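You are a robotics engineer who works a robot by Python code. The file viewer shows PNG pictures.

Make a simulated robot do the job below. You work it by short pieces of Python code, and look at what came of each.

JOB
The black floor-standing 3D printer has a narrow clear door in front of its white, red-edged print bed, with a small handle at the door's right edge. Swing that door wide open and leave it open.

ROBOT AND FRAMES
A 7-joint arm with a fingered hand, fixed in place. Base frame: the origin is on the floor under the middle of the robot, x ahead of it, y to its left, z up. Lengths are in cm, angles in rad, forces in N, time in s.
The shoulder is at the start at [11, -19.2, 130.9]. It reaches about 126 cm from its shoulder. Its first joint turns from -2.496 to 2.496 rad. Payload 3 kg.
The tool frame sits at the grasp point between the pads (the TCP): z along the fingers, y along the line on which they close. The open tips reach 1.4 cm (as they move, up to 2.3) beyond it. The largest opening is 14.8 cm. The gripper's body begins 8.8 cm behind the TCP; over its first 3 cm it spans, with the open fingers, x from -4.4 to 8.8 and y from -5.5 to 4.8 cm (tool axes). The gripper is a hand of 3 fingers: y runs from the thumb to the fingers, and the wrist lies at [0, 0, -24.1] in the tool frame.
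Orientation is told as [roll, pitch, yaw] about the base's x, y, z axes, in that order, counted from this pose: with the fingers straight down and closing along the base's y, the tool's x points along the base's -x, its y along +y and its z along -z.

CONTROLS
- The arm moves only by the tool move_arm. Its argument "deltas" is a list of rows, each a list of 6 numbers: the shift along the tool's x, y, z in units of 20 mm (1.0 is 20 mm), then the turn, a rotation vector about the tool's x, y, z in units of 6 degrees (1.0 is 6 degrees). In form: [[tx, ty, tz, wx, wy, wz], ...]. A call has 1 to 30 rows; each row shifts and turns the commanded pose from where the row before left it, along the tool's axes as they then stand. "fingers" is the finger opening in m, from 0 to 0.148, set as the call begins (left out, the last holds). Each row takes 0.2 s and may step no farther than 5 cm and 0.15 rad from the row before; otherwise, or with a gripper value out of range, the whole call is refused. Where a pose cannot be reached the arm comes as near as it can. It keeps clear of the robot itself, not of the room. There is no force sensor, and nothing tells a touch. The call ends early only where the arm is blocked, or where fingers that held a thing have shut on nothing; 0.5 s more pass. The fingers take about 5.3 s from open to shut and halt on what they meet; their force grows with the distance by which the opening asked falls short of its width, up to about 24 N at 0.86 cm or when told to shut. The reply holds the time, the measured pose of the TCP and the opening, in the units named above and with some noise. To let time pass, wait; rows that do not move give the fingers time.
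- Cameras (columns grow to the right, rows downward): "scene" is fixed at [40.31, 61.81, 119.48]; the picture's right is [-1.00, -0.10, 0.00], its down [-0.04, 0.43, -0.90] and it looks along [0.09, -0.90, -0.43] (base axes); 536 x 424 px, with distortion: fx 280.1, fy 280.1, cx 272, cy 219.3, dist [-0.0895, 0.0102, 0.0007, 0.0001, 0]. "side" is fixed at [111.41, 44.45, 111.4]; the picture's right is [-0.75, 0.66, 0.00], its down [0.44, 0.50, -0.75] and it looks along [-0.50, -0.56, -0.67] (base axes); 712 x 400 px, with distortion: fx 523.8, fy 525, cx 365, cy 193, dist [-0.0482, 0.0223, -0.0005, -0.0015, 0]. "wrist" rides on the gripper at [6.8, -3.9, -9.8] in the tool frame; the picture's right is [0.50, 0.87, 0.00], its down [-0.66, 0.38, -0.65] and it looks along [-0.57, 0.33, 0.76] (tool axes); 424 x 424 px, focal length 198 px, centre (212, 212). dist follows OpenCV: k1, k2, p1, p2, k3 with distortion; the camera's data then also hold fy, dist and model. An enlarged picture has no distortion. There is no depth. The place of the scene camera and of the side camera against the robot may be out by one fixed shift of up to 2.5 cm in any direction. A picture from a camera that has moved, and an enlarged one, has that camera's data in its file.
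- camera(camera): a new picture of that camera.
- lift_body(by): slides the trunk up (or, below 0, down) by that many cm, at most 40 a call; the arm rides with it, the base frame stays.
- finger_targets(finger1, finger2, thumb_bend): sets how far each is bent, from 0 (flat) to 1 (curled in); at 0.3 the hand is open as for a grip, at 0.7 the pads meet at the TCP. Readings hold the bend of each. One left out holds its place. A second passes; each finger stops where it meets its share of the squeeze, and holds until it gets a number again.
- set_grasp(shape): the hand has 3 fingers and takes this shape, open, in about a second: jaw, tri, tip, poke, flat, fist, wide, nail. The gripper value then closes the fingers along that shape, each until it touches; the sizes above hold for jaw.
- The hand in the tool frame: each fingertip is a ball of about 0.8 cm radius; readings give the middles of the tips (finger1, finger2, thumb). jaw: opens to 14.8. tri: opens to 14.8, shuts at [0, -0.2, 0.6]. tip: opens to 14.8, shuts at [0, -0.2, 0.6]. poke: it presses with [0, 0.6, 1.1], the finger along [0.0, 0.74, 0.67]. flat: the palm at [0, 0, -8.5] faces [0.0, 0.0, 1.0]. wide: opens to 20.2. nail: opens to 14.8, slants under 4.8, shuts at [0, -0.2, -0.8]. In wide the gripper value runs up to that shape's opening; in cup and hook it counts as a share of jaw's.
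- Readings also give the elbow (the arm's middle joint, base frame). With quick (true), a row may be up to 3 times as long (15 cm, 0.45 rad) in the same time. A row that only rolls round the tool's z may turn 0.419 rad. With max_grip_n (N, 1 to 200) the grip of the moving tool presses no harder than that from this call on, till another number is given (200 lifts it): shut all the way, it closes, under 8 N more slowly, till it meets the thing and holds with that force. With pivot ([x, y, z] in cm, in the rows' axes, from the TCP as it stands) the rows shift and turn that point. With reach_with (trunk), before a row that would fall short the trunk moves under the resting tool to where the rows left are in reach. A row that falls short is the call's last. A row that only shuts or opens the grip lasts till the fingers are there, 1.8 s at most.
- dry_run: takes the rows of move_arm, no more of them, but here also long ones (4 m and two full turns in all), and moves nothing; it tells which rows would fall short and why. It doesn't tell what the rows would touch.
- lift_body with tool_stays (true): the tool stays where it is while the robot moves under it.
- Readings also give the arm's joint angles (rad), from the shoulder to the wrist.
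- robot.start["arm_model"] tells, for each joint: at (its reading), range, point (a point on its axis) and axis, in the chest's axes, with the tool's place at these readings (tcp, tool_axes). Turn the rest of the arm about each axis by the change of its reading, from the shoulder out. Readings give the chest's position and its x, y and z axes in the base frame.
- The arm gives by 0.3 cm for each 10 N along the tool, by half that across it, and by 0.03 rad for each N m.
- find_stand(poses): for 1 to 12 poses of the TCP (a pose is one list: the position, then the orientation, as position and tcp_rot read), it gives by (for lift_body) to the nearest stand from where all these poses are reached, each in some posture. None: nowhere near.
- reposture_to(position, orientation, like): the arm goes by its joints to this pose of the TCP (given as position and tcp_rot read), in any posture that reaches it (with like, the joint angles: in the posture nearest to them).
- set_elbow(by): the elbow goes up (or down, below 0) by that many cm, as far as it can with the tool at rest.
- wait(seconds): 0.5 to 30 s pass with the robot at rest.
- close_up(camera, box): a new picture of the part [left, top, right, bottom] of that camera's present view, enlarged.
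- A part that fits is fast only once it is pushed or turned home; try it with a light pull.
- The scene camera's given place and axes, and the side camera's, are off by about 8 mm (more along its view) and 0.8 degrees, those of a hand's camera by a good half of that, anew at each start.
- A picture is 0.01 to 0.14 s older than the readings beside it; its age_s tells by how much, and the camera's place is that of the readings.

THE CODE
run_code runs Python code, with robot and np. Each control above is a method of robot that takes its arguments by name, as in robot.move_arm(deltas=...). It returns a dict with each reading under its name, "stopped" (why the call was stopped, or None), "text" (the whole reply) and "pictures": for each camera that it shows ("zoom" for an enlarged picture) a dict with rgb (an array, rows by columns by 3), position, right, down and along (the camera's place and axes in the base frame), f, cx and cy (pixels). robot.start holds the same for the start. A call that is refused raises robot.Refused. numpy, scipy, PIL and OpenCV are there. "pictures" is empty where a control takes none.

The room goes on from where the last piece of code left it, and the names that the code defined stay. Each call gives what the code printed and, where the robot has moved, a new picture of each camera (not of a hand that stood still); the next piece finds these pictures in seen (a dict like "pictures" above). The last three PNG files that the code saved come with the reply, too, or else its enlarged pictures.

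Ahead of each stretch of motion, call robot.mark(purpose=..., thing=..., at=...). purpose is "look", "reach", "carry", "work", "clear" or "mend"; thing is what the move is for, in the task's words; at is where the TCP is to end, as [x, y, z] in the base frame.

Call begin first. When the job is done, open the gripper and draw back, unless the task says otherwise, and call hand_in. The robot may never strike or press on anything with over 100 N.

Request:
begin()

```text
The code runs in /workdir/runs/start0.
clock: 0.0
position: [61.72, -28.59, 69.01]
tcp_rot: [0.0, 0.001, 0.001]
finger_gap: 14.79
shape: jaw
bend: [0.3, 0.3, 0.3]
fingertips: [[7.1, 4.12, 0.54], [-7.08, 4.07, 0.57], [-0.05, -8.2, 0.57]]
joint angles: [-0.016, 0.124, 0.611, 0.511, 1.44, -0.688, -1.045]
elbow: [39.33, -41.33, 93.89]
trunk travel left (down, up): [-42.7, 46.3]
chest position: [0.19, -0.28, 122.28]
chest axes: [[1.0, 0.0004, -0.0013], [-0.0004, 1.0, 0.0018], [0.0013, -0.0018, 1.0]]
at 0 s; pictures: scene, wrist, side
```

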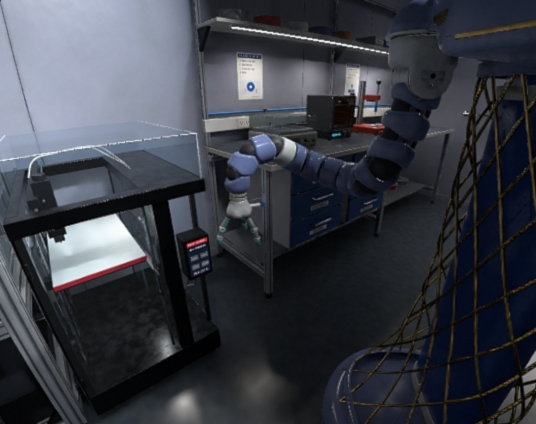

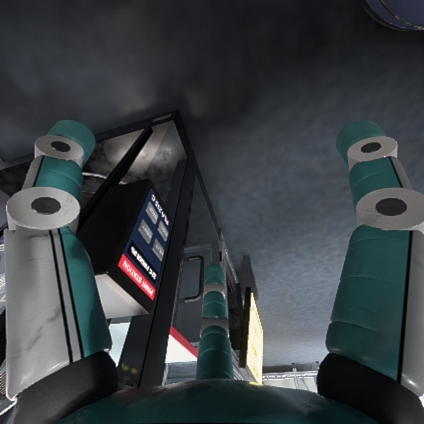

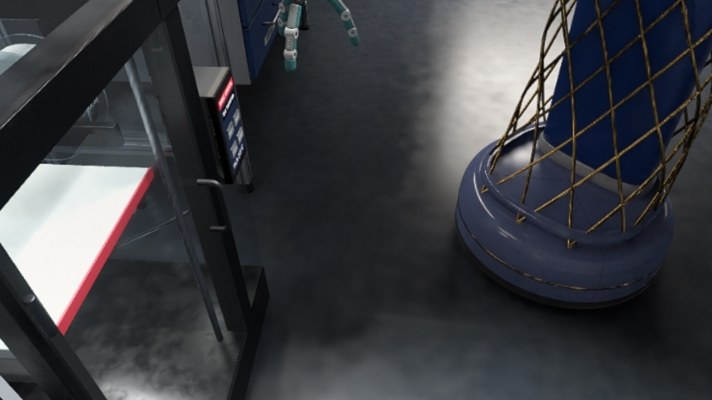

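```python
from PIL import Image
import json
print(robot.start.keys())
print(robot.start['arm_model'])
for k,p in robot.start['pictures'].items():
    print(k,{a:b for a,b in p.items() if a!='rgb'})
    im=Image.fromarray(p['rgb']); im=im.resize((im.width*2,im.height*2),Image.LANCZOS); 
    a=np.array(im)/255.; a=(a**0.6*255).astype(np.uint8)
    Image.fromarray(a).save(k+'_0.png')
```

```text
dict_keys(['stopped', 'text', 'clock', 'position', 'tcp_rot', 'finger_gap', 'shape', 'bend', 'fingertips', 'joint angles', 'elbow', 'trunk travel left (down, up)', 'chest position', 'chest axes', 'pictures', 'arm_model'])
{'at': [-0.01641, 0.12462, 0.61139, 0.51208, 1.44025, -0.68714, -1.04493], 'range': [[-2.46091, 2.46091], [-0.41888, 0.64577], [-0.62832, 0.62832], [-0.29671, 0.64577], [-2.86234, 2.86234], [-0.68068, 0.68068], [-3.00197, 3.00197]], 'point': [[10.83, -18.97, 8.56], [13.82, -18.96, -15.54], [19.19, -23.47, -29.0], [39.25, -41.28, -28.25], [45.31, -37.74, -24.51], [61.58, -28.28, -29.03], [61.58, -28.3, -35.03]], 'axis': [[0.0013, -0.0018, -1.0], [0.049, -2.9996, 0.0055], [-1.8605, -0.0317, -0.7332], [-1.3562, -1.3796, 3.5011], [0.7618, 0.4453, 0.4706], [1.5095, -2.5925, 0.0096], [0.0012, -0.003, -1.0]], 'slides': [False, False, False, False, False, False, False], 'tcp': [61.61, -28.36, -53.1], 'tool_axes': [[-1.0, -0.0013, -0.0012], [-0.0013, 1.0, -0.003], [0.0012, -0.003, -1.0]]}
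scene {'position': array([ 40.31,  61.81, 119.48]), 'right': array([-0.9953, -0.0972,  0.    ]), 'down': array([-0.0417,  0.4271, -0.9033]), 'along': array([ 0.0878, -0.899 , -0.4291]), 'f': 280.1, 'cx': 272.0, 'cy': 219.3, 'fy': 280.1, 'dist': array([-0.0895,  0.0102,  0.0007,  0.0001,  0.    ]), 'model': 'radial', 'age_s': 0.093}
wrist {'position': array([ 55.02, -32.54,  78.8 ]), 'right': array([-5.002e-01,  8.660e-01,  8.000e-04]), 'down': array([0.6569, 0.3788, 0.652 ]), 'along': array([ 0.5643,  0.3266, -0.7583]), 'f': 198.3, 'cx': 212.0, 'cy': 212.0, 'age_s': 0.044}
side {'position': array([111.41,  44.45, 111.4 ]), 'right': array([-0.7471,  0.6647,  0.    ]), 'down': array([ 0.4422,  0.4971, -0.7465]), 'along': array([-0.4962, -0.5578, -0.6653]), 'f': 523.8, 'cx': 365.0, 'cy': 193.0, 'fy': 525.0, 'dist': array([-0.0482,  0.0223, -0.0005, -0.0015,  0.    ]), 'model': 'radial', 'age_s': 0.118}
at 0 s; pictures: scene_0.png, wrist_0.png, side_0.png
```

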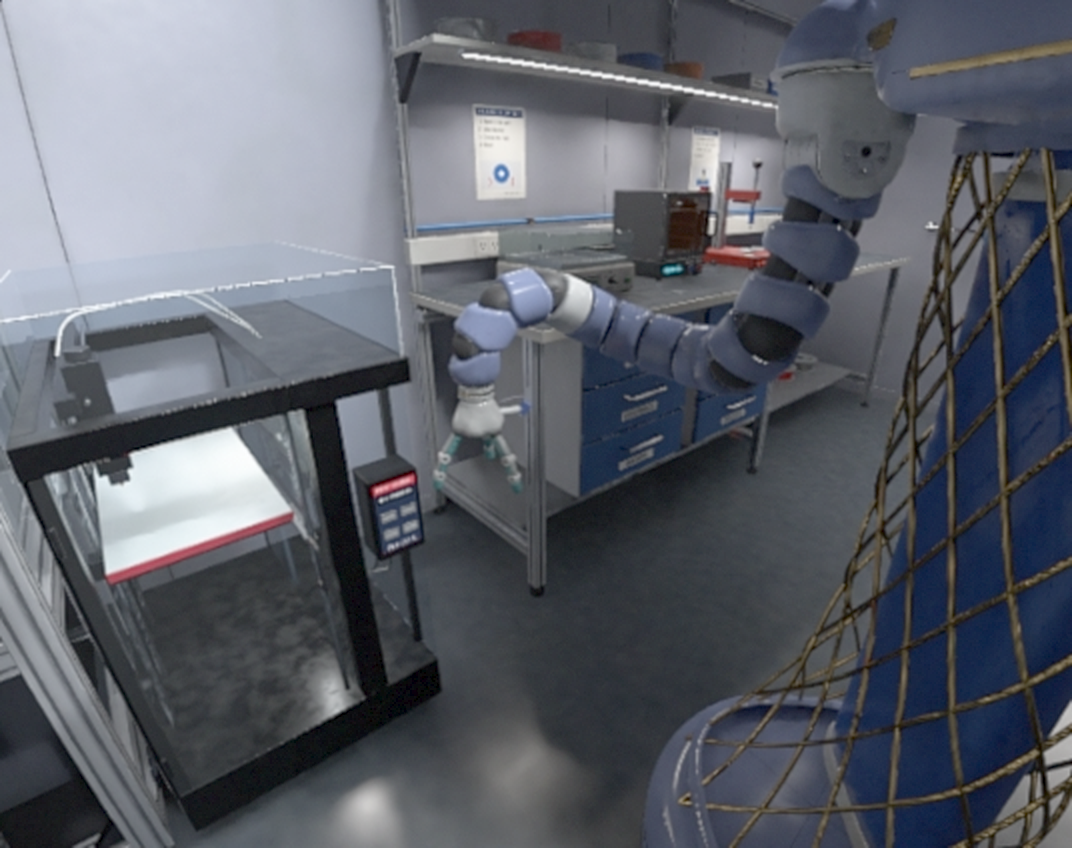

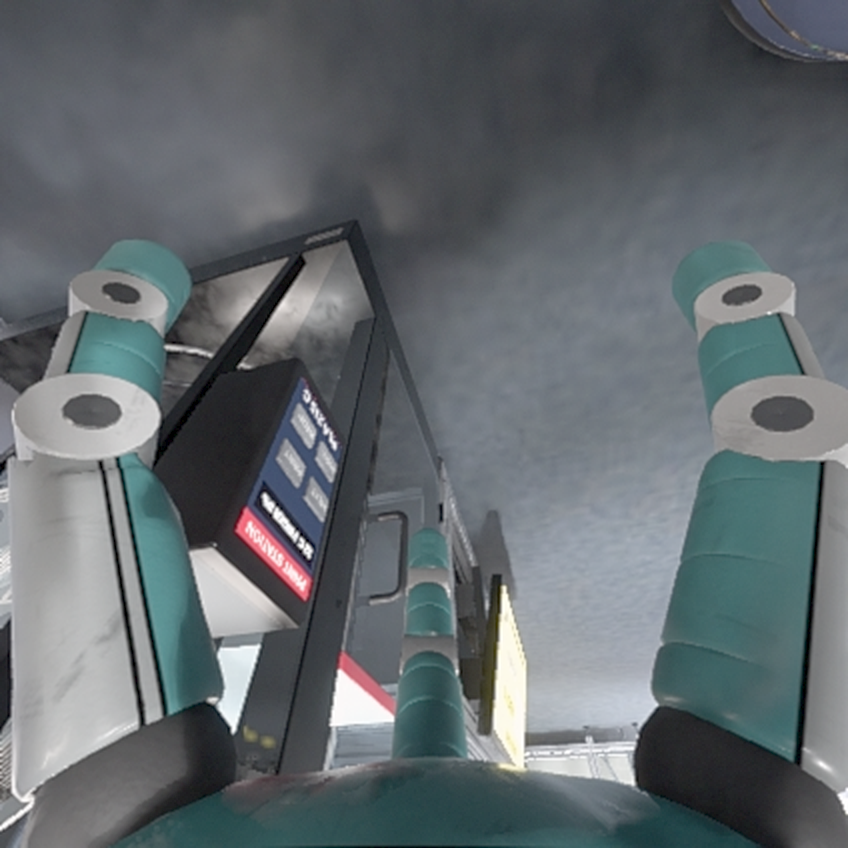

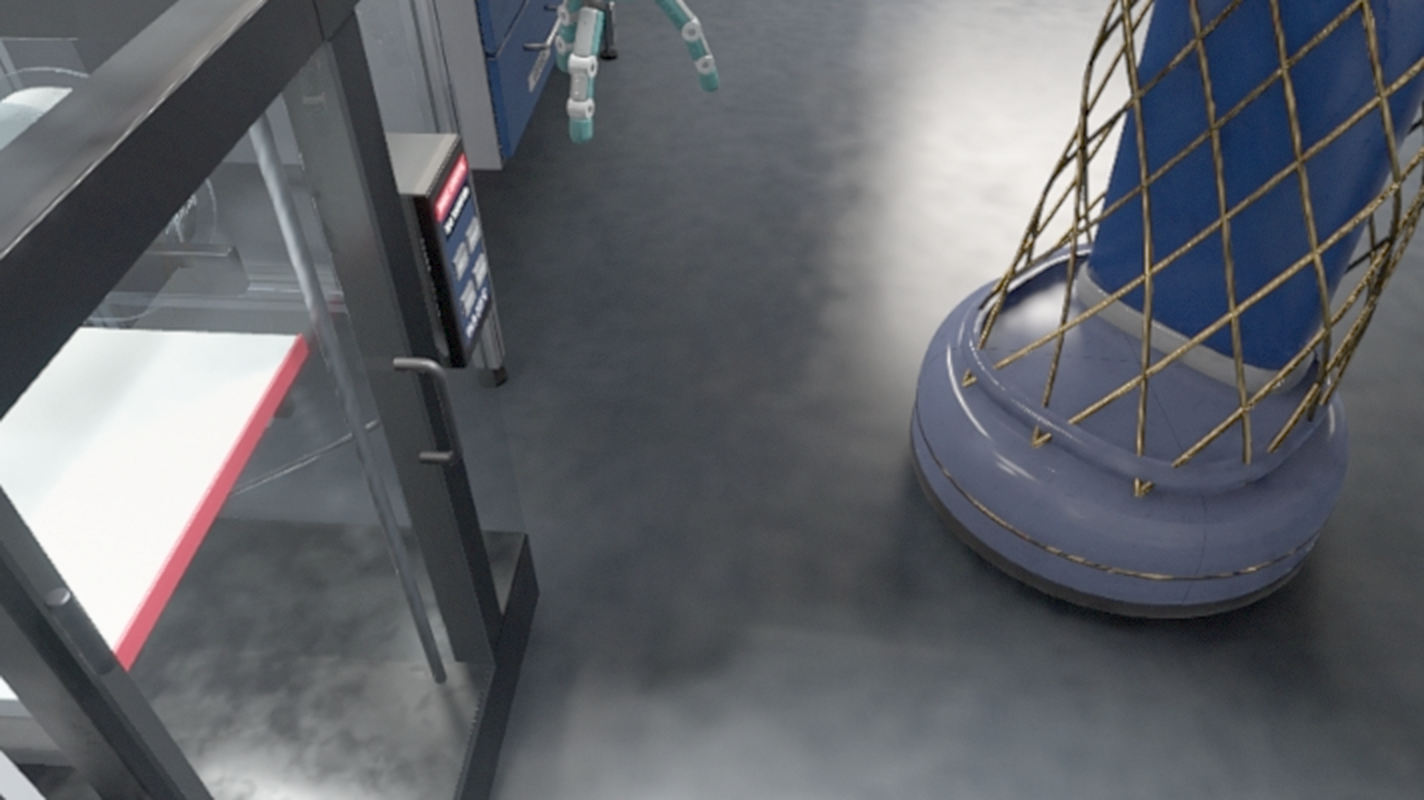

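```python
Z={}
def zoom(cam,box,name,g=0.6):
    r=robot.close_up(camera=cam,box=box)
    p=r['pictures']['zoom']; Z[name]=p
    a=p['rgb']/255.; a=(a**g*255).astype(np.uint8)
    Image.fromarray(a).save(name+'.png')
    print(name,a.shape,{k:v for k,v in p.items() if k!='rgb'})
    return p
zoom('side',[160,150,270,260],'s_h')
zoom('scene',[110,200,230,320],'c_h',0.5)
zoom('wrist',[150,230,240,320],'w_h')
```

```text
s_h (398, 712, 3) {'position': array([111.41,  44.45, 111.4 ]), 'right': array([-0.7471,  0.6647,  0.    ]), 'down': array([ 0.4422,  0.4971, -0.7465]), 'along': array([-0.4962, -0.5578, -0.6653]), 'f': 1885.8, 'cx': 898.2, 'cy': 155.2, 'age_s': 0.118}
c_h (421, 536, 3) {'position': array([ 40.31,  61.81, 119.48]), 'right': array([-0.9953, -0.0972,  0.    ]), 'down': array([-0.0417,  0.4271, -0.9033]), 'along': array([ 0.0878, -0.899 , -0.4291]), 'f': 943.4, 'cx': 623.7, 'cy': 67.2, 'age_s': 0.093}
w_h (424, 424, 3) {'position': array([ 55.02, -32.54,  78.8 ]), 'right': array([-5.002e-01,  8.660e-01,  8.000e-04]), 'down': array([0.6569, 0.3788, 0.652 ]), 'along': array([ 0.5643,  0.3266, -0.7583]), 'f': 934.3, 'cx': 292.1, 'cy': -84.8, 'age_s': 0.044}
at 0 s; pictures: s_h.png, c_h.png, w_h.png
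```

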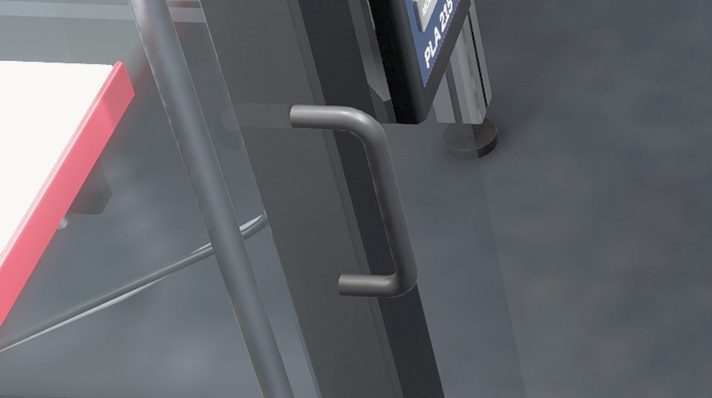

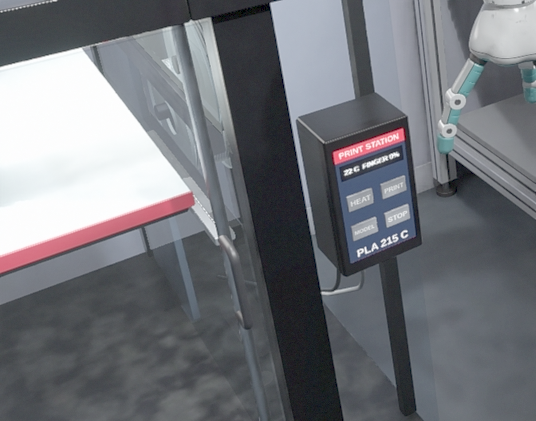

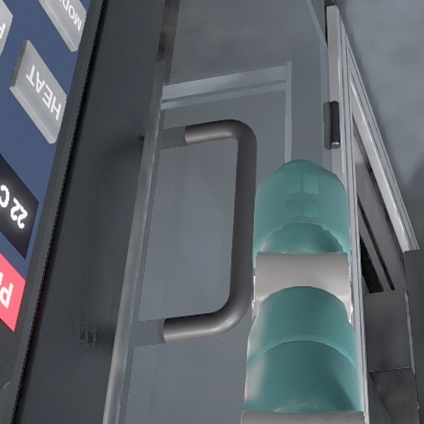

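```python
zoom('scene',[145,245,185,295],'c_h2',0.5)
zoom('scene',[0,200,130,424],'c_l',0.5)
zoom('side',[0,220,140,400],'s_l',0.6)
```

```text
c_h2 (421, 536, 3) {'position': array([ 40.31,  61.81, 119.48]), 'right': array([-0.9953, -0.0972,  0.    ]), 'down': array([-0.0417,  0.4271, -0.9033]), 'along': array([ 0.0878, -0.899 , -0.4291]), 'f': 2283.7, 'cx': 1157.1, 'cy': -211.5, 'age_s': 0.093}
c_l (421, 536, 3) {'position': array([ 40.31,  61.81, 119.48]), 'right': array([-0.9953, -0.0972,  0.    ]), 'down': array([-0.0417,  0.4271, -0.9033]), 'along': array([ 0.0878, -0.899 , -0.4291]), 'f': 457.3, 'cx': 534.5, 'cy': 34.9, 'age_s': 0.093}
s_l (398, 712, 3) {'position': array([111.41,  44.45, 111.4 ]), 'right': array([-0.7471,  0.6647,  0.    ]), 'down': array([ 0.4422,  0.4971, -0.7465]), 'along': array([-0.4962, -0.5578, -0.6653]), 'f': 1133.3, 'cx': 827.0, 'cy': -59.0, 'age_s': 0.118}
at 0 s; pictures: c_h2.png, c_l.png, s_l.png
```

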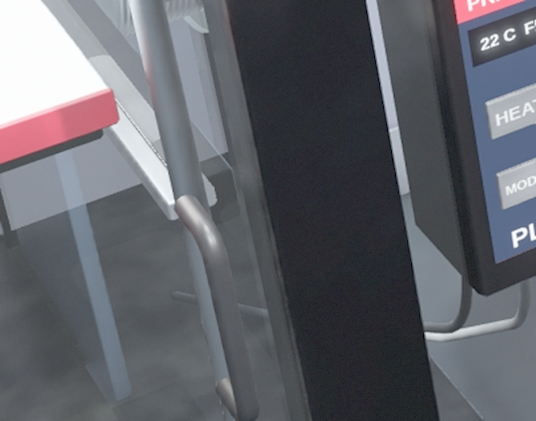

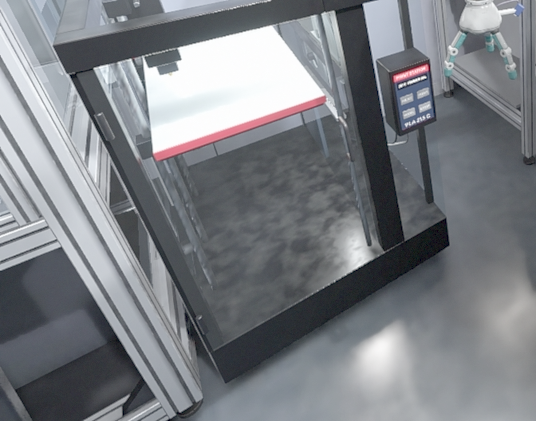

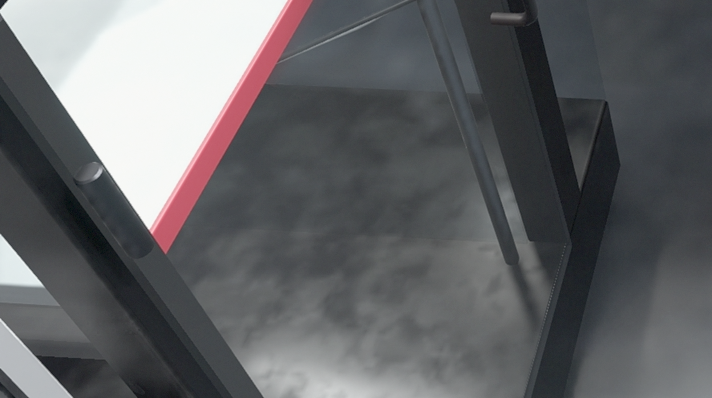

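```python
import cv2
def ray(p,u,v):
    if 'dist' in p and p.get('dist') is not None:
        K=np.array([[p['f'],0,p['cx']],[0,p.get('fy',p['f']),p['cy']],[0,0,1]])
        x,y=cv2.undistortPoints(np.array([[[u,v]]],float),K,np.array(p['dist']))[0,0]
    else:
        x=(u-p['cx'])/p['f']; y=(v-p['cy'])/p['f']
    d=x*np.array(p['right'])+y*np.array(p['down'])+np.array(p['along'])
    return np.array(p['position'],float), d/np.linalg.norm(d)
def tri(*obs):
    A=np.zeros((3,3));b=np.zeros(3);rs=[]
    for p,u,v in obs:
        if isinstance(p,str): p=Z[p]
        o,d=ray(p,u,v); M=np.eye(3)-np.outer(d,d);A+=M;b+=M@o;rs.append((o,M))
    X=np.linalg.solve(A,b)
    return X.round(2),[round(float(np.linalg.norm(M@(X-o))),2) for o,M in rs]
def proj(p,X):
    if isinstance(p,str): p=Z[p]
    d=np.array(X,float)-p['position']
    z=d@p['along'];x=d@p['right']/z;y=d@p['down']/z
    if p.get('dist') is not None:
        k1,k2,p1,p2,k3=p['dist'];r2=x*x+y*y;s=1+k1*r2+k2*r2**2+k3*r2**3
        x,y=x*s+2*p1*x*y+p2*(r2+2*x*x),y*s+p1*(r2+2*y*y)+2*p2*x*y
    return np.array([p['f']*x+p['cx'],p.get('fy',p['f'])*y+p['cy']])
def onz(p,u,v,z):
    if isinstance(p,str): p=Z[p]
    o,d=ray(p,u,v); return (o+d*(z-o[2])/d[2]).round(2)
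print('upper post',tri(('s_h',293,116),('w_h',164,331),('c_h2',186,206)))
print('lower post',tri(('s_h',341,285),('w_h',186,136),('c_h2',226,389)))
print('upper corner',tri(('s_h',368,126),('w_h',232,315),('c_h2',210,240)))
print('lower corner',tri(('s_h',405,283),('w_h',243,133),('c_h2',245,412)))
print('hinge top',tri(('s_l',89,173),('c_l',100,115)))
print('hinge bot',tri(('s_l',141,250),('c_l',111,139)))
print('base corner top',tri(('s_l',607,100),('c_l',447,217)))
print('base corner bot',tri(('s_l',620,165),('c_l',450,245),(robot.start['pictures']['wrist'],178,110)))
print('bed corner',tri(('s_h',121,62),('c_h2',112,90)))
zoom('scene',[5,215,65,295],'c_hg',0.5)
zoom('scene',[60,350,130,424],'c_hg2',0.5)
zoom('side',[260,0,380,80],'s_hand',0.6)
```

```text
upper post (array([ 90.97, -17.24,  60.04]), [0.52, 0.74, 0.66])
lower post (array([ 90.98, -17.1 ,  50.02]), [0.53, 0.82, 0.71])
upper corner (array([ 88.85, -15.09,  59.77]), [0.59, 0.76, 0.53])
lower corner (array([ 88.93, -14.96,  50.47]), [0.56, 0.75, 0.56])
hinge top (array([114.78,   8.26,  77.28]), [0.6, 0.6])
hinge bot (array([114.85,   8.32,  72.52]), [0.56, 0.56])
base corner top (array([ 75.12, -32.9 ,  14.58]), [0.19, 0.19])
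base corner bot (array([ 75.65, -33.24,   2.95]), [0.6, 0.55, 1.08])
bed corner (array([ 95.49, -20.29,  63.47]), [0.33, 0.33])
c_hg (421, 536, 3) {'position': array([ 40.31,  61.81, 119.48]), 'right': array([-0.9953, -0.0972,  0.    ]), 'down': array([-0.0417,  0.4271, -0.9033]), 'along': array([ 0.0878, -0.899 , -0.4291]), 'f': 1339.0, 'cx': 1491.9, 'cy': 23.7, 'age_s': 0.093}
c_hg2 (421, 536, 3) {'position': array([ 40.31,  61.81, 119.48]), 'right': array([-0.9953, -0.0972,  0.    ]), 'down': array([-0.0417,  0.4271, -0.9033]), 'along': array([ 0.0878, -0.899 , -0.4291]), 'f': 1290.4, 'cx': 1154.2, 'cy': -628.7, 'age_s': 0.093}
s_hand (398, 712, 3) {'position': array([111.41,  44.45, 111.4 ]), 'right': array([-0.7471,  0.6647,  0.    ]), 'down': array([ 0.4422,  0.4971, -0.7465]), 'along': array([-0.4962, -0.5578, -0.6653]), 'f': 2573.9, 'cx': 577.8, 'cy': 952.7, 'age_s': 0.118}
at 0 s; pictures: c_hg.png, c_hg2.png, s_hand.png
```

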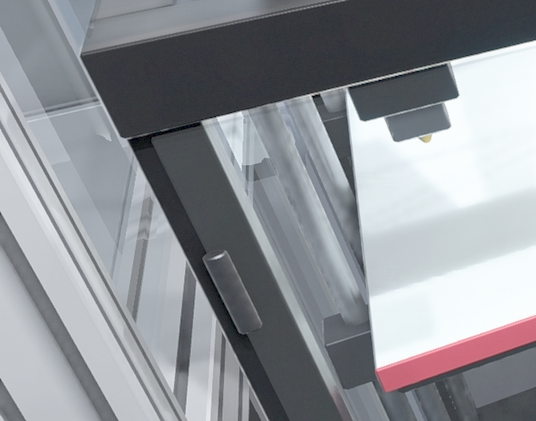

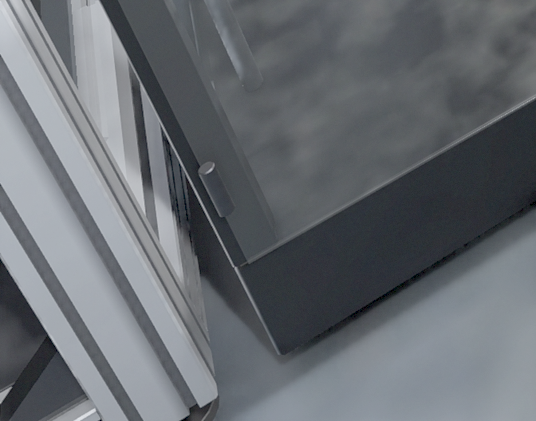

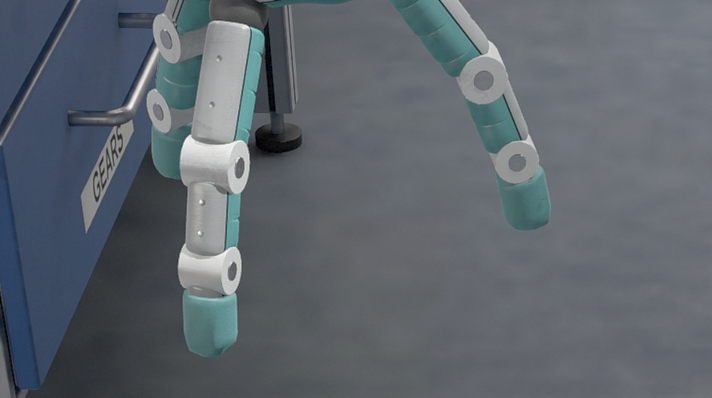

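```python
from scipy.spatial.transform import Rotation as Rot
from PIL import ImageDraw
R0=np.diag([-1.,1,-1])
def Rof(rpy): return Rot.from_euler('xyz',rpy).as_matrix()@R0
def rpy_of(R): return Rot.from_matrix(R@R0.T).as_euler('xyz')
st=robot.start
def tips(r): return np.array(r['position'])+np.array(r['fingertips'])@Rof(r['tcp_rot']).T
T=tips(st);print(T)
zoom('scene',[205,195,280,255],'c_hand',0.6)
def draw(name,pts,rad=None,out=None,g=0.6,sc=2):
    p=Z[name] if isinstance(name,str) else name
    a=((p['rgb']/255.)**g*255).astype(np.uint8)
    im=Image.fromarray(a);im=im.resize((im.width*sc,im.height*sc),Image.LANCZOS);d=ImageDraw.Draw(im)
    for X in pts:
        u,v=proj(p,X);z=(np.array(X)-p['position'])@p['along']
        r=(rad*p['f']/z if rad else 1)
        d.ellipse([(u-r)*sc,(v-r)*sc,(u+r)*sc,(v+r)*sc],outline='red')
    im.save((out or name+'_d')+'.png')
draw('s_hand',T,0.8);draw('c_hand',T,0.8);draw(st['pictures']['wrist'],T,0.8,'w_d')
for n in ['s_hand','c_hand',st['pictures']['wrist']]: print([proj(n,X).round(1) for X in T])
```

```text
[[ 54.6153471  -24.4771026   68.47710027]
 [ 68.79535292 -24.51292261  68.43292029]
 [ 61.77762995 -36.78994647  68.43995029]]
c_hand (421, 536, 3) {'position': array([ 40.31,  61.81, 119.48]), 'right': array([-0.9953, -0.0972,  0.    ]), 'down': array([-0.0417,  0.4271, -0.9033]), 'along': array([ 0.0878, -0.899 , -0.4291]), 'f': 1952.3, 'cx': 475.0, 'cy': 170.4, 'age_s': 0.093}
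[array([486.3, 213.5]), array([169.2, 338.4]), array([135.8, 162.1])]
[array([361.6, 337.5]), array([ 93. , 324.5]), array([270.4, 224.2])]
[array([351.1, 135.6]), array([212.6, 269.9]), array([ 75.7, 136.3])]
at 0 s; pictures: s_hand_d.png, c_hand_d.png, w_d.png
```

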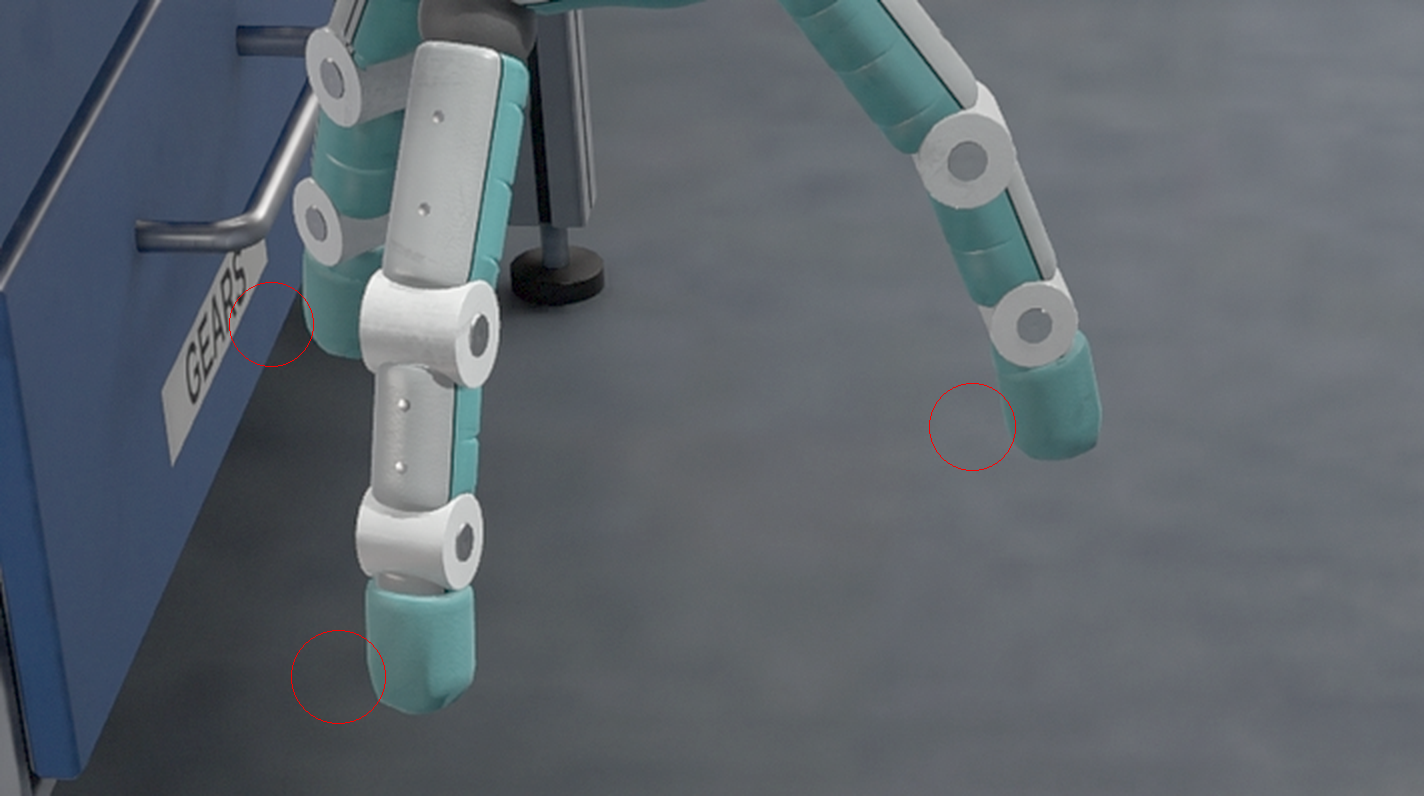

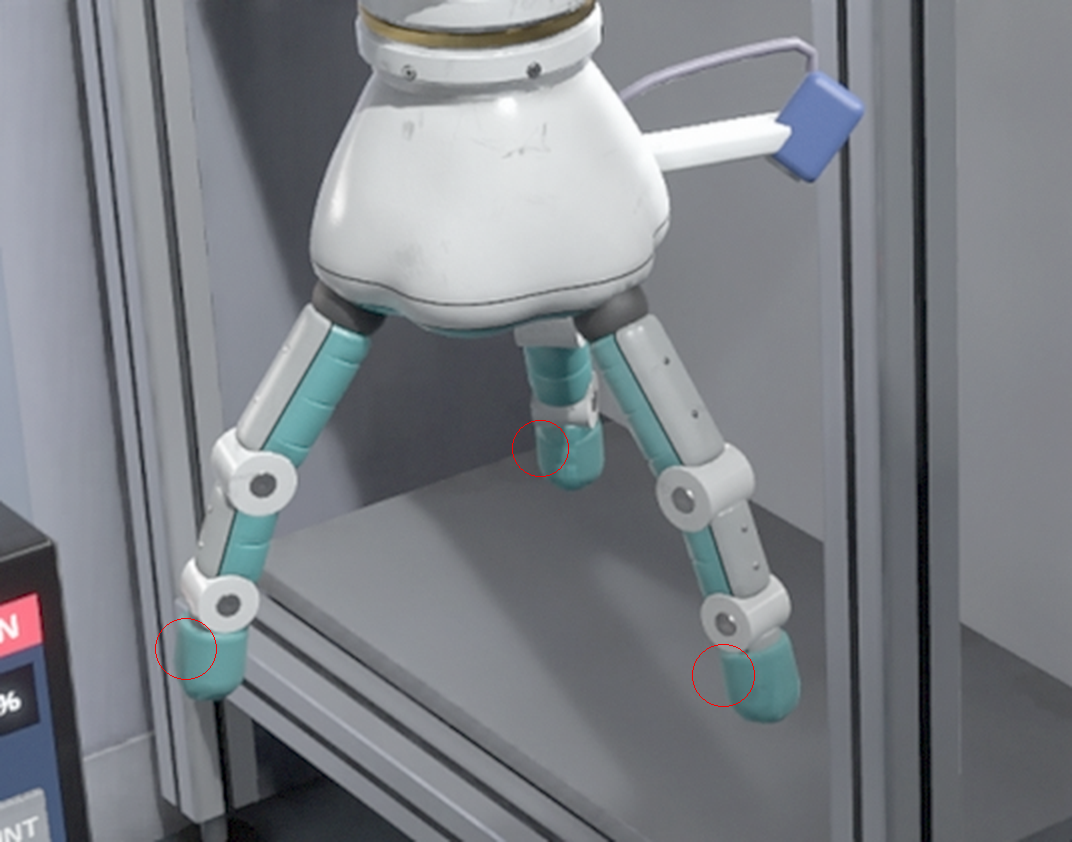

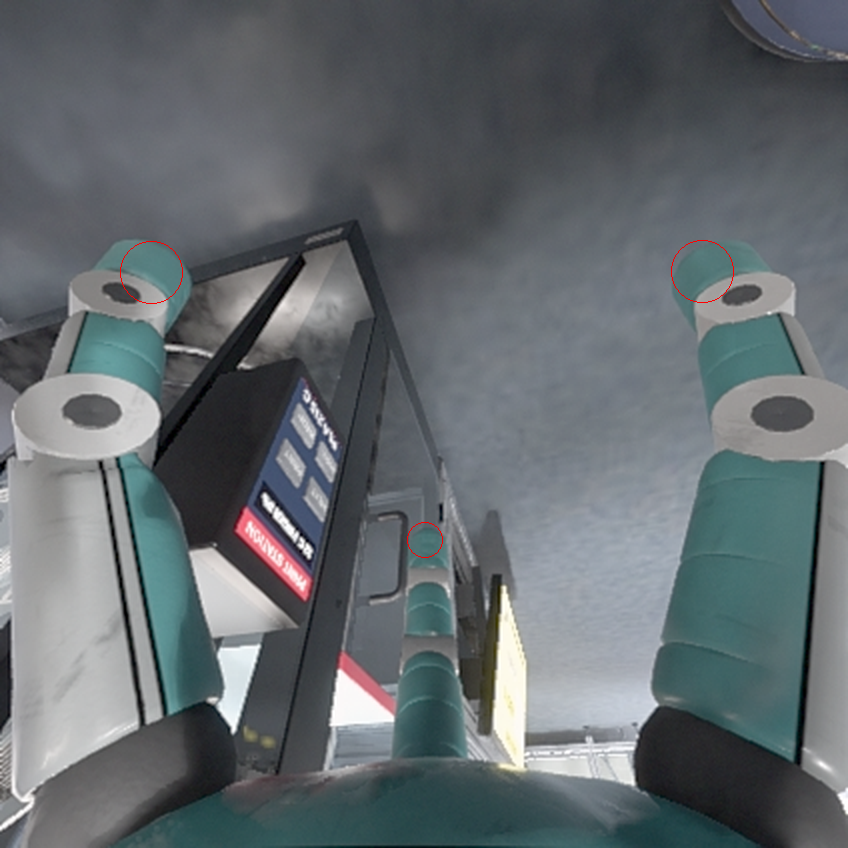

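```python
zoom('wrist',[190,220,330,400],'w_far',0.7)
zoom('wrist',[80,90,230,240],'w_base',0.6)
zoom('side',[120,0,290,200],'s_panel',0.6)
```

```text
w_far (424, 424, 3) {'position': array([ 55.02, -32.54,  78.8 ]), 'right': array([-5.002e-01,  8.660e-01,  8.000e-04]), 'down': array([0.6569, 0.3788, 0.652 ]), 'along': array([ 0.5643,  0.3266, -0.7583]), 'f': 467.1, 'cx': 98.9, 'cy': -18.8, 'age_s': 0.044}
w_base (424, 424, 3) {'position': array([ 55.02, -32.54,  78.8 ]), 'right': array([-5.002e-01,  8.660e-01,  8.000e-04]), 'down': array([0.6569, 0.3788, 0.652 ]), 'along': array([ 0.5643,  0.3266, -0.7583]), 'f': 560.6, 'cx': 373.1, 'cy': 344.9, 'age_s': 0.044}
s_panel (398, 712, 3) {'position': array([111.41,  44.45, 111.4 ]), 'right': array([-0.7471,  0.6647,  0.    ]), 'down': array([ 0.4422,  0.4971, -0.7465]), 'along': array([-0.4962, -0.5578, -0.6653]), 'f': 1031.3, 'cx': 673.7, 'cy': 383.7, 'age_s': 0.118}
at 0 s; pictures: w_far.png, w_base.png, s_panel.png
```

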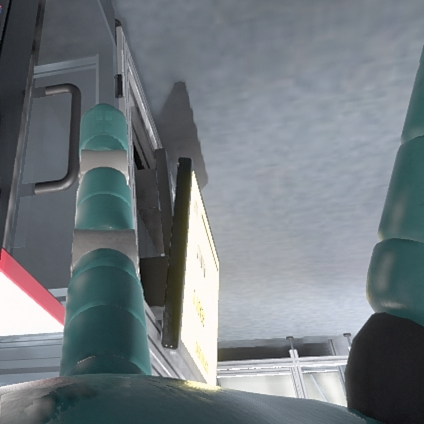

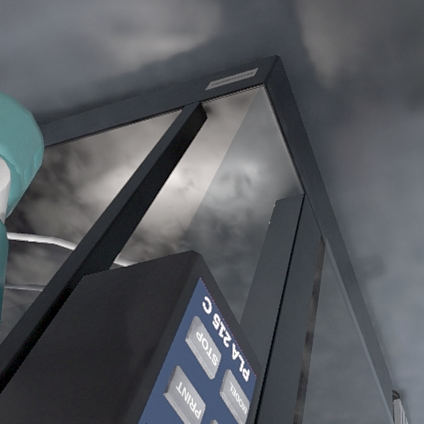

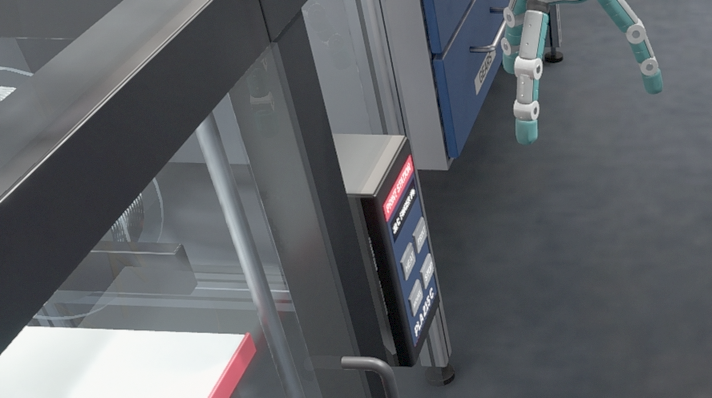

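```python
from scipy.optimize import least_squares
Z['w0']=st['pictures']['wrist'];Z['c0']=st['pictures']['scene'];Z['s0']=st['pictures']['side']
WR={n:Rof(st['tcp_rot']) for n in Z if n[0]=='w'}
OBS={'up':[('s_h',293,116),('w_h',164,331),('c_h2',186,206)],
'lp':[('s_h',341,285),('w_h',186,136),('c_h2',226,389)],
'ht':[('s_l',89,173),('c_hg',214,256)],
'hb':[('s_l',141,248),('c_hg',250,328)],
'bct':[('s_l',607,100),('c_l',447,217),('w_base',267,84)],
'bcb':[('s_l',620,165),('c_l',450,245),('w_base',278,55)],
'bed':[('s_h',121,62),('c_h2',112,90),('w_far',2,249)],
'p_tr':[('s_panel',407,136),('c_h',409,115)],
'p_tl':[('s_panel',372,197),('c_h',324,143)],
'p_bl':[('s_h',418,124),('c_h2',485,296)],
'red_tr':[('s_panel',411,155),('c_h',403,128),('w0',117.5,265)],
'red_tl':[('s_panel',383,207),('c_h',332,152),('w0',153.5,300)],
}
KN=[(T[0],'s_hand',525,207),(T[1],'s_hand',210,332),(T[0],'c_hand',381,343),(T[1],'c_hand',106,332),(T[2],'c_hand',285,228),(T[2],'s_hand',175,157)]
def corr(n,x):
    p=dict(Z[n]);k={'c':0,'s':1,'w':2}[n[0]]
    dr=x[3+6*k:6+6*k];dt=x[6+6*k:9+6*k]
    if k==2: dr=WR[n]@dr;dt=WR[n]@dt
    else: dt=dt+x[:3]
    Rr=Rot.from_rotvec(dr).as_matrix()
    for a in('right','down','along'):p[a]=Rr@p[a]
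    p['position']=p['position']+dt
    return p
def fit():
    names=list(OBS)
    def res(x):
        r=list(x[:3]/1.3)
        for k,(a,b) in enumerate([(0.009,0.6),(0.009,0.6),(0.005,0.3)]):
            r+=list(x[3+6*k:6+6*k]/a)+list(x[6+6*k:9+6*k]/b)
        P={n:x[21+3*i:24+3*i] for i,n in enumerate(names)}
        C={n:corr(n,x) for n in Z if n[0] in 'cs' or n in WR}
        for n in names:
            for c,u,v in OBS[n]: r+=list((proj(C[c],P[n])-[u,v])/max(1.2,C[c]['f']/900))
        for X,c,u,v in KN: r+=list((proj(C[c],X)-[u,v])/(C[c]['f']/400))
        r+=list((P['up']-P['lp'])[:2]/0.05)+list((P['ht']-P['hb'])[:2]/0.05)+list((P['bct']-P['bcb'])[:2]/0.2)
        return np.array(r)
    x0=np.r_[np.zeros(21),np.concatenate([tri(*OBS[n])[0] for n in names])]
    s=least_squares(res,x0)
    cov=np.linalg.inv(s.jac.T@s.jac);sd=np.sqrt(np.diag(cov))
    print('cost',s.cost,len(s.fun),s.x[:21].round(3))
    P={n:s.x[21+3*i:24+3*i] for i,n in enumerate(names)}
    for i,n in enumerate(names): print(n,P[n].round(2),sd[21+3*i:24+3*i].round(2),[ (proj(corr(c,s.x),P[n])-[u,v]).round(0).tolist() for c,u,v in OBS[n]])
    return s.x,P
X,P=fit()
print(tri((corr('s_h',X),368,126),(corr('w_h',X),232,315),(corr('c_h2',X),210,240)))
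# bar axis from planes
def vline(obs):
    A=[];b=[]
    for c,u,v in obs:
        o,d=ray(corr(c,X),u,v);n=np.array([-d[1],d[0]]);n/=np.linalg.norm(n);A.append(n);b.append(n@o[:2])
    A=np.array(A);b=np.array(b);s=np.linalg.lstsq(A,b,rcond=None)[0];return s.round(2),(A@s-b).round(2)
print('bar',vline([('s_h',389,200),('w_h',243,220),('c_h2',228,320)]))
```

```text
cost 153.52382695912016 101 [ 0.569  0.107 -0.821 -0.007 -0.005 -0.003  0.452 -0.101  0.15  -0.006
  0.009  0.018 -0.331  0.124 -0.325 -0.004 -0.005  0.004  0.591  0.048
 -0.036]
up [ 91.82 -17.25  60.14] [0.27 0.26 0.22] [[-8.0, -1.0], [4.0, -1.0], [4.0, -5.0]]
lp [ 91.79 -17.22  50.07] [0.27 0.26 0.28] [[-8.0, 2.0], [2.0, -1.0], [5.0, -6.0]]
ht [115.26   8.79  77.56] [0.47 0.46 0.35] [[-0.0, -0.0], [1.0, 0.0]]
hb [115.25   8.77  72.87] [0.47 0.46 0.36] [[0.0, 1.0], [-0.0, -1.0]]
bct [ 76.1  -33.27  15.14] [0.28 0.34 0.65] [[1.0, 0.0], [1.0, -0.0], [-2.0, 1.0]]
bcb [ 76.11 -33.37   3.65] [0.3  0.37 0.79] [[0.0, 0.0], [1.0, -0.0], [0.0, 0.0]]
bed [ 96.28 -19.04  64.1 ] [0.3  0.27 0.22] [[17.0, 1.0], [-16.0, 7.0], [-11.0, 3.0]]
p_tr [ 75.73 -32.87  67.26] [0.18 0.31 0.21] [[-0.0, -1.0], [-0.0, 1.0]]
p_tl [ 83.06 -25.48  67.34] [0.21 0.29 0.21] [[-0.0, -1.0], [-0.0, 1.0]]
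p_bl [ 82.88 -25.4   49.45] [0.22 0.31 0.31] [[0.0, 1.0], [0.0, -2.0]]
red_tr [ 76.18 -32.06  65.95] [0.18 0.24 0.18] [[-2.0, -1.0], [1.0, 1.0], [1.0, 0.0]]
red_tl [ 82.31 -25.75  66.02] [0.21 0.25 0.19] [[-1.0, -1.0], [1.0, 1.0], [1.0, 0.0]]
(array([ 89.66, -14.97,  59.83]), [0.33, 0.26, 0.18])
bar (array([ 89.52, -14.78]), array([ 0.25,  0.2 , -0.17]))
at 0 s; pictures: none, as the robot has not moved
```

```python
def Rh(yaw,tilt,xup=False):
    y=np.radians(yaw);t=np.radians(tilt)
    z=np.array([np.cos(y)*np.cos(t),np.sin(y)*np.cos(t),-np.sin(t)])
    yy=np.array([-np.sin(y),np.cos(y),0])*(-1 if xup else 1)
    return np.c_[np.cross(yy,z),yy,z]
def pose(p,R): return [float(a) for a in p]+[float(a) for a in rpy_of(R)]
H=np.array([114.5,8.8])
def dp(al,r,off=0,z=55):
    a=np.radians(227-al);u=np.array([np.cos(a),np.sin(a)]);n=np.array([u[1],-u[0]])
    return np.r_[H+r*u+off*n,z]
r=robot.find_stand(poses=[pose(dp(0,35,3.3),Rh(-43,5))]);print(r)
for al,yaw in [(30,-43),(45,-43),(45,-30),(55,-43),(55,-30),(60,-43)]:
    print(al,yaw,dp(al,35,3.3).round(1),robot.find_stand(poses=[pose(dp(al,35,3.3),Rh(yaw,5))])['text'])
for al in [80,90,95,100,105,110]:
    for z in [55,70]:
        print(al,dp(al,33,-1,z).round(1),robot.find_stand(poses=[pose(dp(al,33,-1,z),Rh(33,5))])['text'])
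```

```text
{'stopped': None, 'text': 'by: -30.0', 'by': -30.0, 'pictures': {}}
30 -43 [80.1  1.7 55. ] by: -30.0
45 -43 [79.4 10.9 55. ] by: -30.0
45 -30 [79.4 10.9 55. ] by: -30.0
55 -43 [80.3 16.9 55. ] by: -40.0
55 -30 [80.3 16.9 55. ] by: -30.0
60 -43 [81.1 19.9 55. ] by: -40.0
80 [86.3 25.9 55. ] by: -30.0
80 [86.3 25.9 70. ] by: -10.0
90 [89.7 30.6 55. ] by: -30.0
90 [89.7 30.6 70. ] by: -20.0
95 [91.7 32.7 55. ] by: -40.0
95 [91.7 32.7 70. ] by: -20.0
100 [93.8 34.6 55. ] by: -40.0
100 [93.8 34.6 70. ] by: -30.0
105 [96.2 36.3 55. ] by: -40.0
105 [96.2 36.3 70. ] by: -40.0
110 [98.6 37.7 55. ] by: -40.0
110 [98.6 37.7 70. ] by: -40.0
at 0 s; pictures: scene, wrist, side
```

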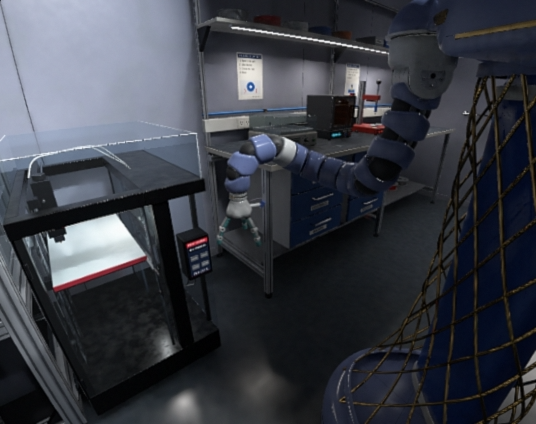

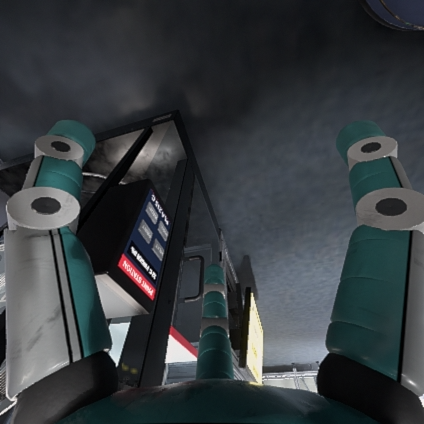

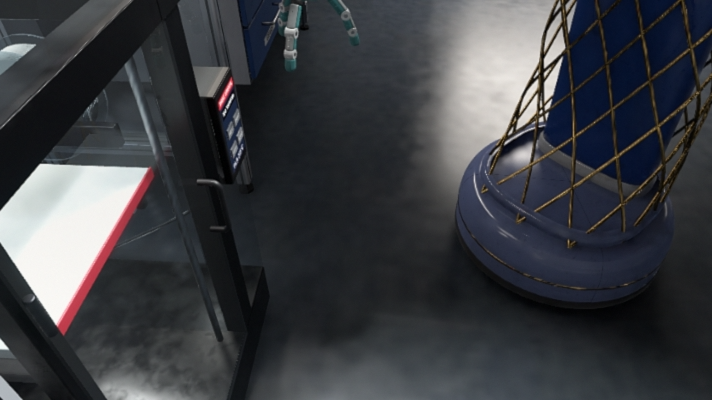

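```python
OBS['bed']=OBS['bed'][:2]
X,P=fit()
print('bar',vline([('s_h',389,200),('w_h',243,220),('c_h2',228,320)]))
for al,yaw in [(60,-60),(70,-43),(70,-60),(80,-43),(80,-30),(90,-43),(90,-20)]:
    for t in (0,30,60):
        print(al,yaw,t,dp(al,35,3.3).round(1),robot.find_stand(poses=[pose(dp(al,35,3.3),Rh(yaw,t))])['text'])
AM=st['arm_model']
def fk(q,chest=None):
    R=np.eye(3);t=np.zeros(3);pts=[]
    for i in range(7):
        p=np.array(AM['point'][i]);pts.append(R@p+t)
        Ri=Rot.from_rotvec(np.array(AM['axis'][i])*(q[i]-AM['at'][i])).as_matrix()
        t=t+R@(p-Ri@p);R=R@Ri
    c=np.array(st['chest position'] if chest is None else chest)
    return R@np.array(AM['tcp'])+t+c,R@np.array(AM['tool_axes']).T,np.array(pts)+c
print(fk(st['joint angles']))
print(fk(np.zeros(7)))
```

```text
cost 5.706552394926386 99 [ 1.331e+00 -3.060e-01 -2.430e-01 -0.000e+00 -6.000e-03 -8.000e-03
  1.400e-01 -4.730e-01 -9.700e-02 -2.000e-03  4.000e-03  4.000e-03
  1.430e-01  4.080e-01  4.500e-02  1.000e-03 -1.000e-03 -1.000e-03
  4.700e-02  2.600e-02  1.050e-01]
up [ 91.91 -17.44  60.  ] [0.27 0.26 0.22] [[1.0, 1.0], [1.0, 0.0], [-0.0, -1.0]]
lp [ 91.9  -17.42  49.95] [0.27 0.26 0.28] [[-0.0, 1.0], [-0.0, -0.0], [1.0, -2.0]]
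ht [116.28   7.37  77.11] [0.48 0.46 0.36] [[-0.0, 0.0], [0.0, 0.0]]
hb [116.28   7.37  72.28] [0.48 0.46 0.36] [[0.0, -0.0], [-0.0, 0.0]]
bct [ 76.37 -33.46  14.63] [0.28 0.35 0.66] [[1.0, -0.0], [-0.0, 0.0], [-1.0, 0.0]]
bcb [ 76.38 -33.58   2.91] [0.3  0.37 0.81] [[-1.0, -0.0], [0.0, 1.0], [1.0, 0.0]]
bed [ 96.78 -21.55  63.05] [0.3  0.32 0.25] [[0.0, 0.0], [0.0, -0.0]]
p_tr [ 75.65 -33.26  67.16] [0.18 0.31 0.21] [[-0.0, -0.0], [-0.0, 0.0]]
p_tl [ 83.09 -26.1   67.18] [0.21 0.29 0.21] [[-0.0, -0.0], [-0.0, 0.0]]
p_bl [ 82.98 -25.97  49.07] [0.23 0.31 0.32] [[0.0, 1.0], [0.0, -1.0]]
red_tr [ 76.17 -32.15  65.99] [0.18 0.24 0.18] [[-0.0, -1.0], [-0.0, 0.0], [0.0, -0.0]]
red_tl [ 82.34 -26.05  65.98] [0.21 0.25 0.19] [[0.0, -0.0], [-0.0, 1.0], [-1.0, 0.0]]
bar (array([ 89.65, -15.07]), array([-0., -0.,  0.]))
code9:7: UserWarning: Gimbal lock detected. Setting third angle to zero since it is not possible to uniquely determine all angles.
  print(al,yaw,t,dp(al,35,3.3).round(1),robot.find_stand(poses=[pose(dp(al,35,3.3),Rh(yaw,t))])['text'])
60 -60 0 [81.1 19.9 55. ] by: None
60 -60 30 [81.1 19.9 55. ] by: -40.0
60 -60 60 [81.1 19.9 55. ] by: -40.0
70 -43 0 [83.6 25.5 55. ] by: None
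70 -43 30 [83.6 25.5 55. ] by: -40.0
70 -43 60 [83.6 25.5 55. ] by: -40.0
70 -60 0 [83.6 25.5 55. ] by: None
70 -60 30 [83.6 25.5 55. ] by: None
70 -60 60 [83.6 25.5 55. ] by: None
80 -43 0 [86.9 30.6 55. ] by: None
80 -43 30 [86.9 30.6 55. ] by: None
80 -43 60 [86.9 30.6 55. ] by: None
80 -30 0 [86.9 30.6 55. ] by: -40.0
80 -30 30 [86.9 30.6 55. ] by: -40.0
80 -30 60 [86.9 30.6 55. ] by: None
90 -43 0 [91.2 35.1 55. ] by: None
90 -43 30 [91.2 35.1 55. ] by: None
90 -43 60 [91.2 35.1 55. ] by: None
90 -20 0 [91.2 35.1 55. ] by: None
90 -20 30 [91.2 35.1 55. ] by: -40.0
90 -20 60 [91.2 35.1 55. ] by: None
(array([ 61.68948391, -28.71900756,  69.07317881]), array([[-0.99998885,  0.00264697, -0.0042945 ],
       [ 0.00266053,  0.99999913, -0.00232067],
       [ 0.0042844 , -0.00233049, -0.99999331]]), array([[ 11.02      , -19.25      , 130.84      ],
       [ 14.01002164, -19.24121306, 106.74000221],
       [ 19.35312507, -23.75382426,  93.2701772 ],
       [ 39.41219947, -41.56689952,  93.97023712],
       [ 45.49853331, -38.05870254,  97.69742029],
       [ 61.79176747, -28.65535524,  93.14302896],
       [ 61.75879259, -28.67125022,  87.1431073 ]]))
(array([ 19.91199836, -24.01663322,  26.49248298]), array([[ 4.96237570e-05,  1.00000415e+00,  1.54226310e-03],
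       [ 9.99999650e-01, -4.30036127e-05, -1.95249040e-03],
       [-1.95630902e-03,  1.54391019e-03, -1.00000212e+00]]), array([[ 11.02      , -19.25      , 130.84      ],
       [ 14.01047757, -19.28855678, 106.74008802],
       [ 14.02155497, -23.88720103,  92.27630745],
       [ 32.7042084 , -23.92375806,  73.01184991],
       [ 32.71280412, -23.93703709,  65.05933145],
       [ 19.88790579, -23.96322258,  50.5625664 ],
       [ 19.88993078, -23.97304349,  44.56254144]]))
at 0 s; pictures: scene, wrist, side
```

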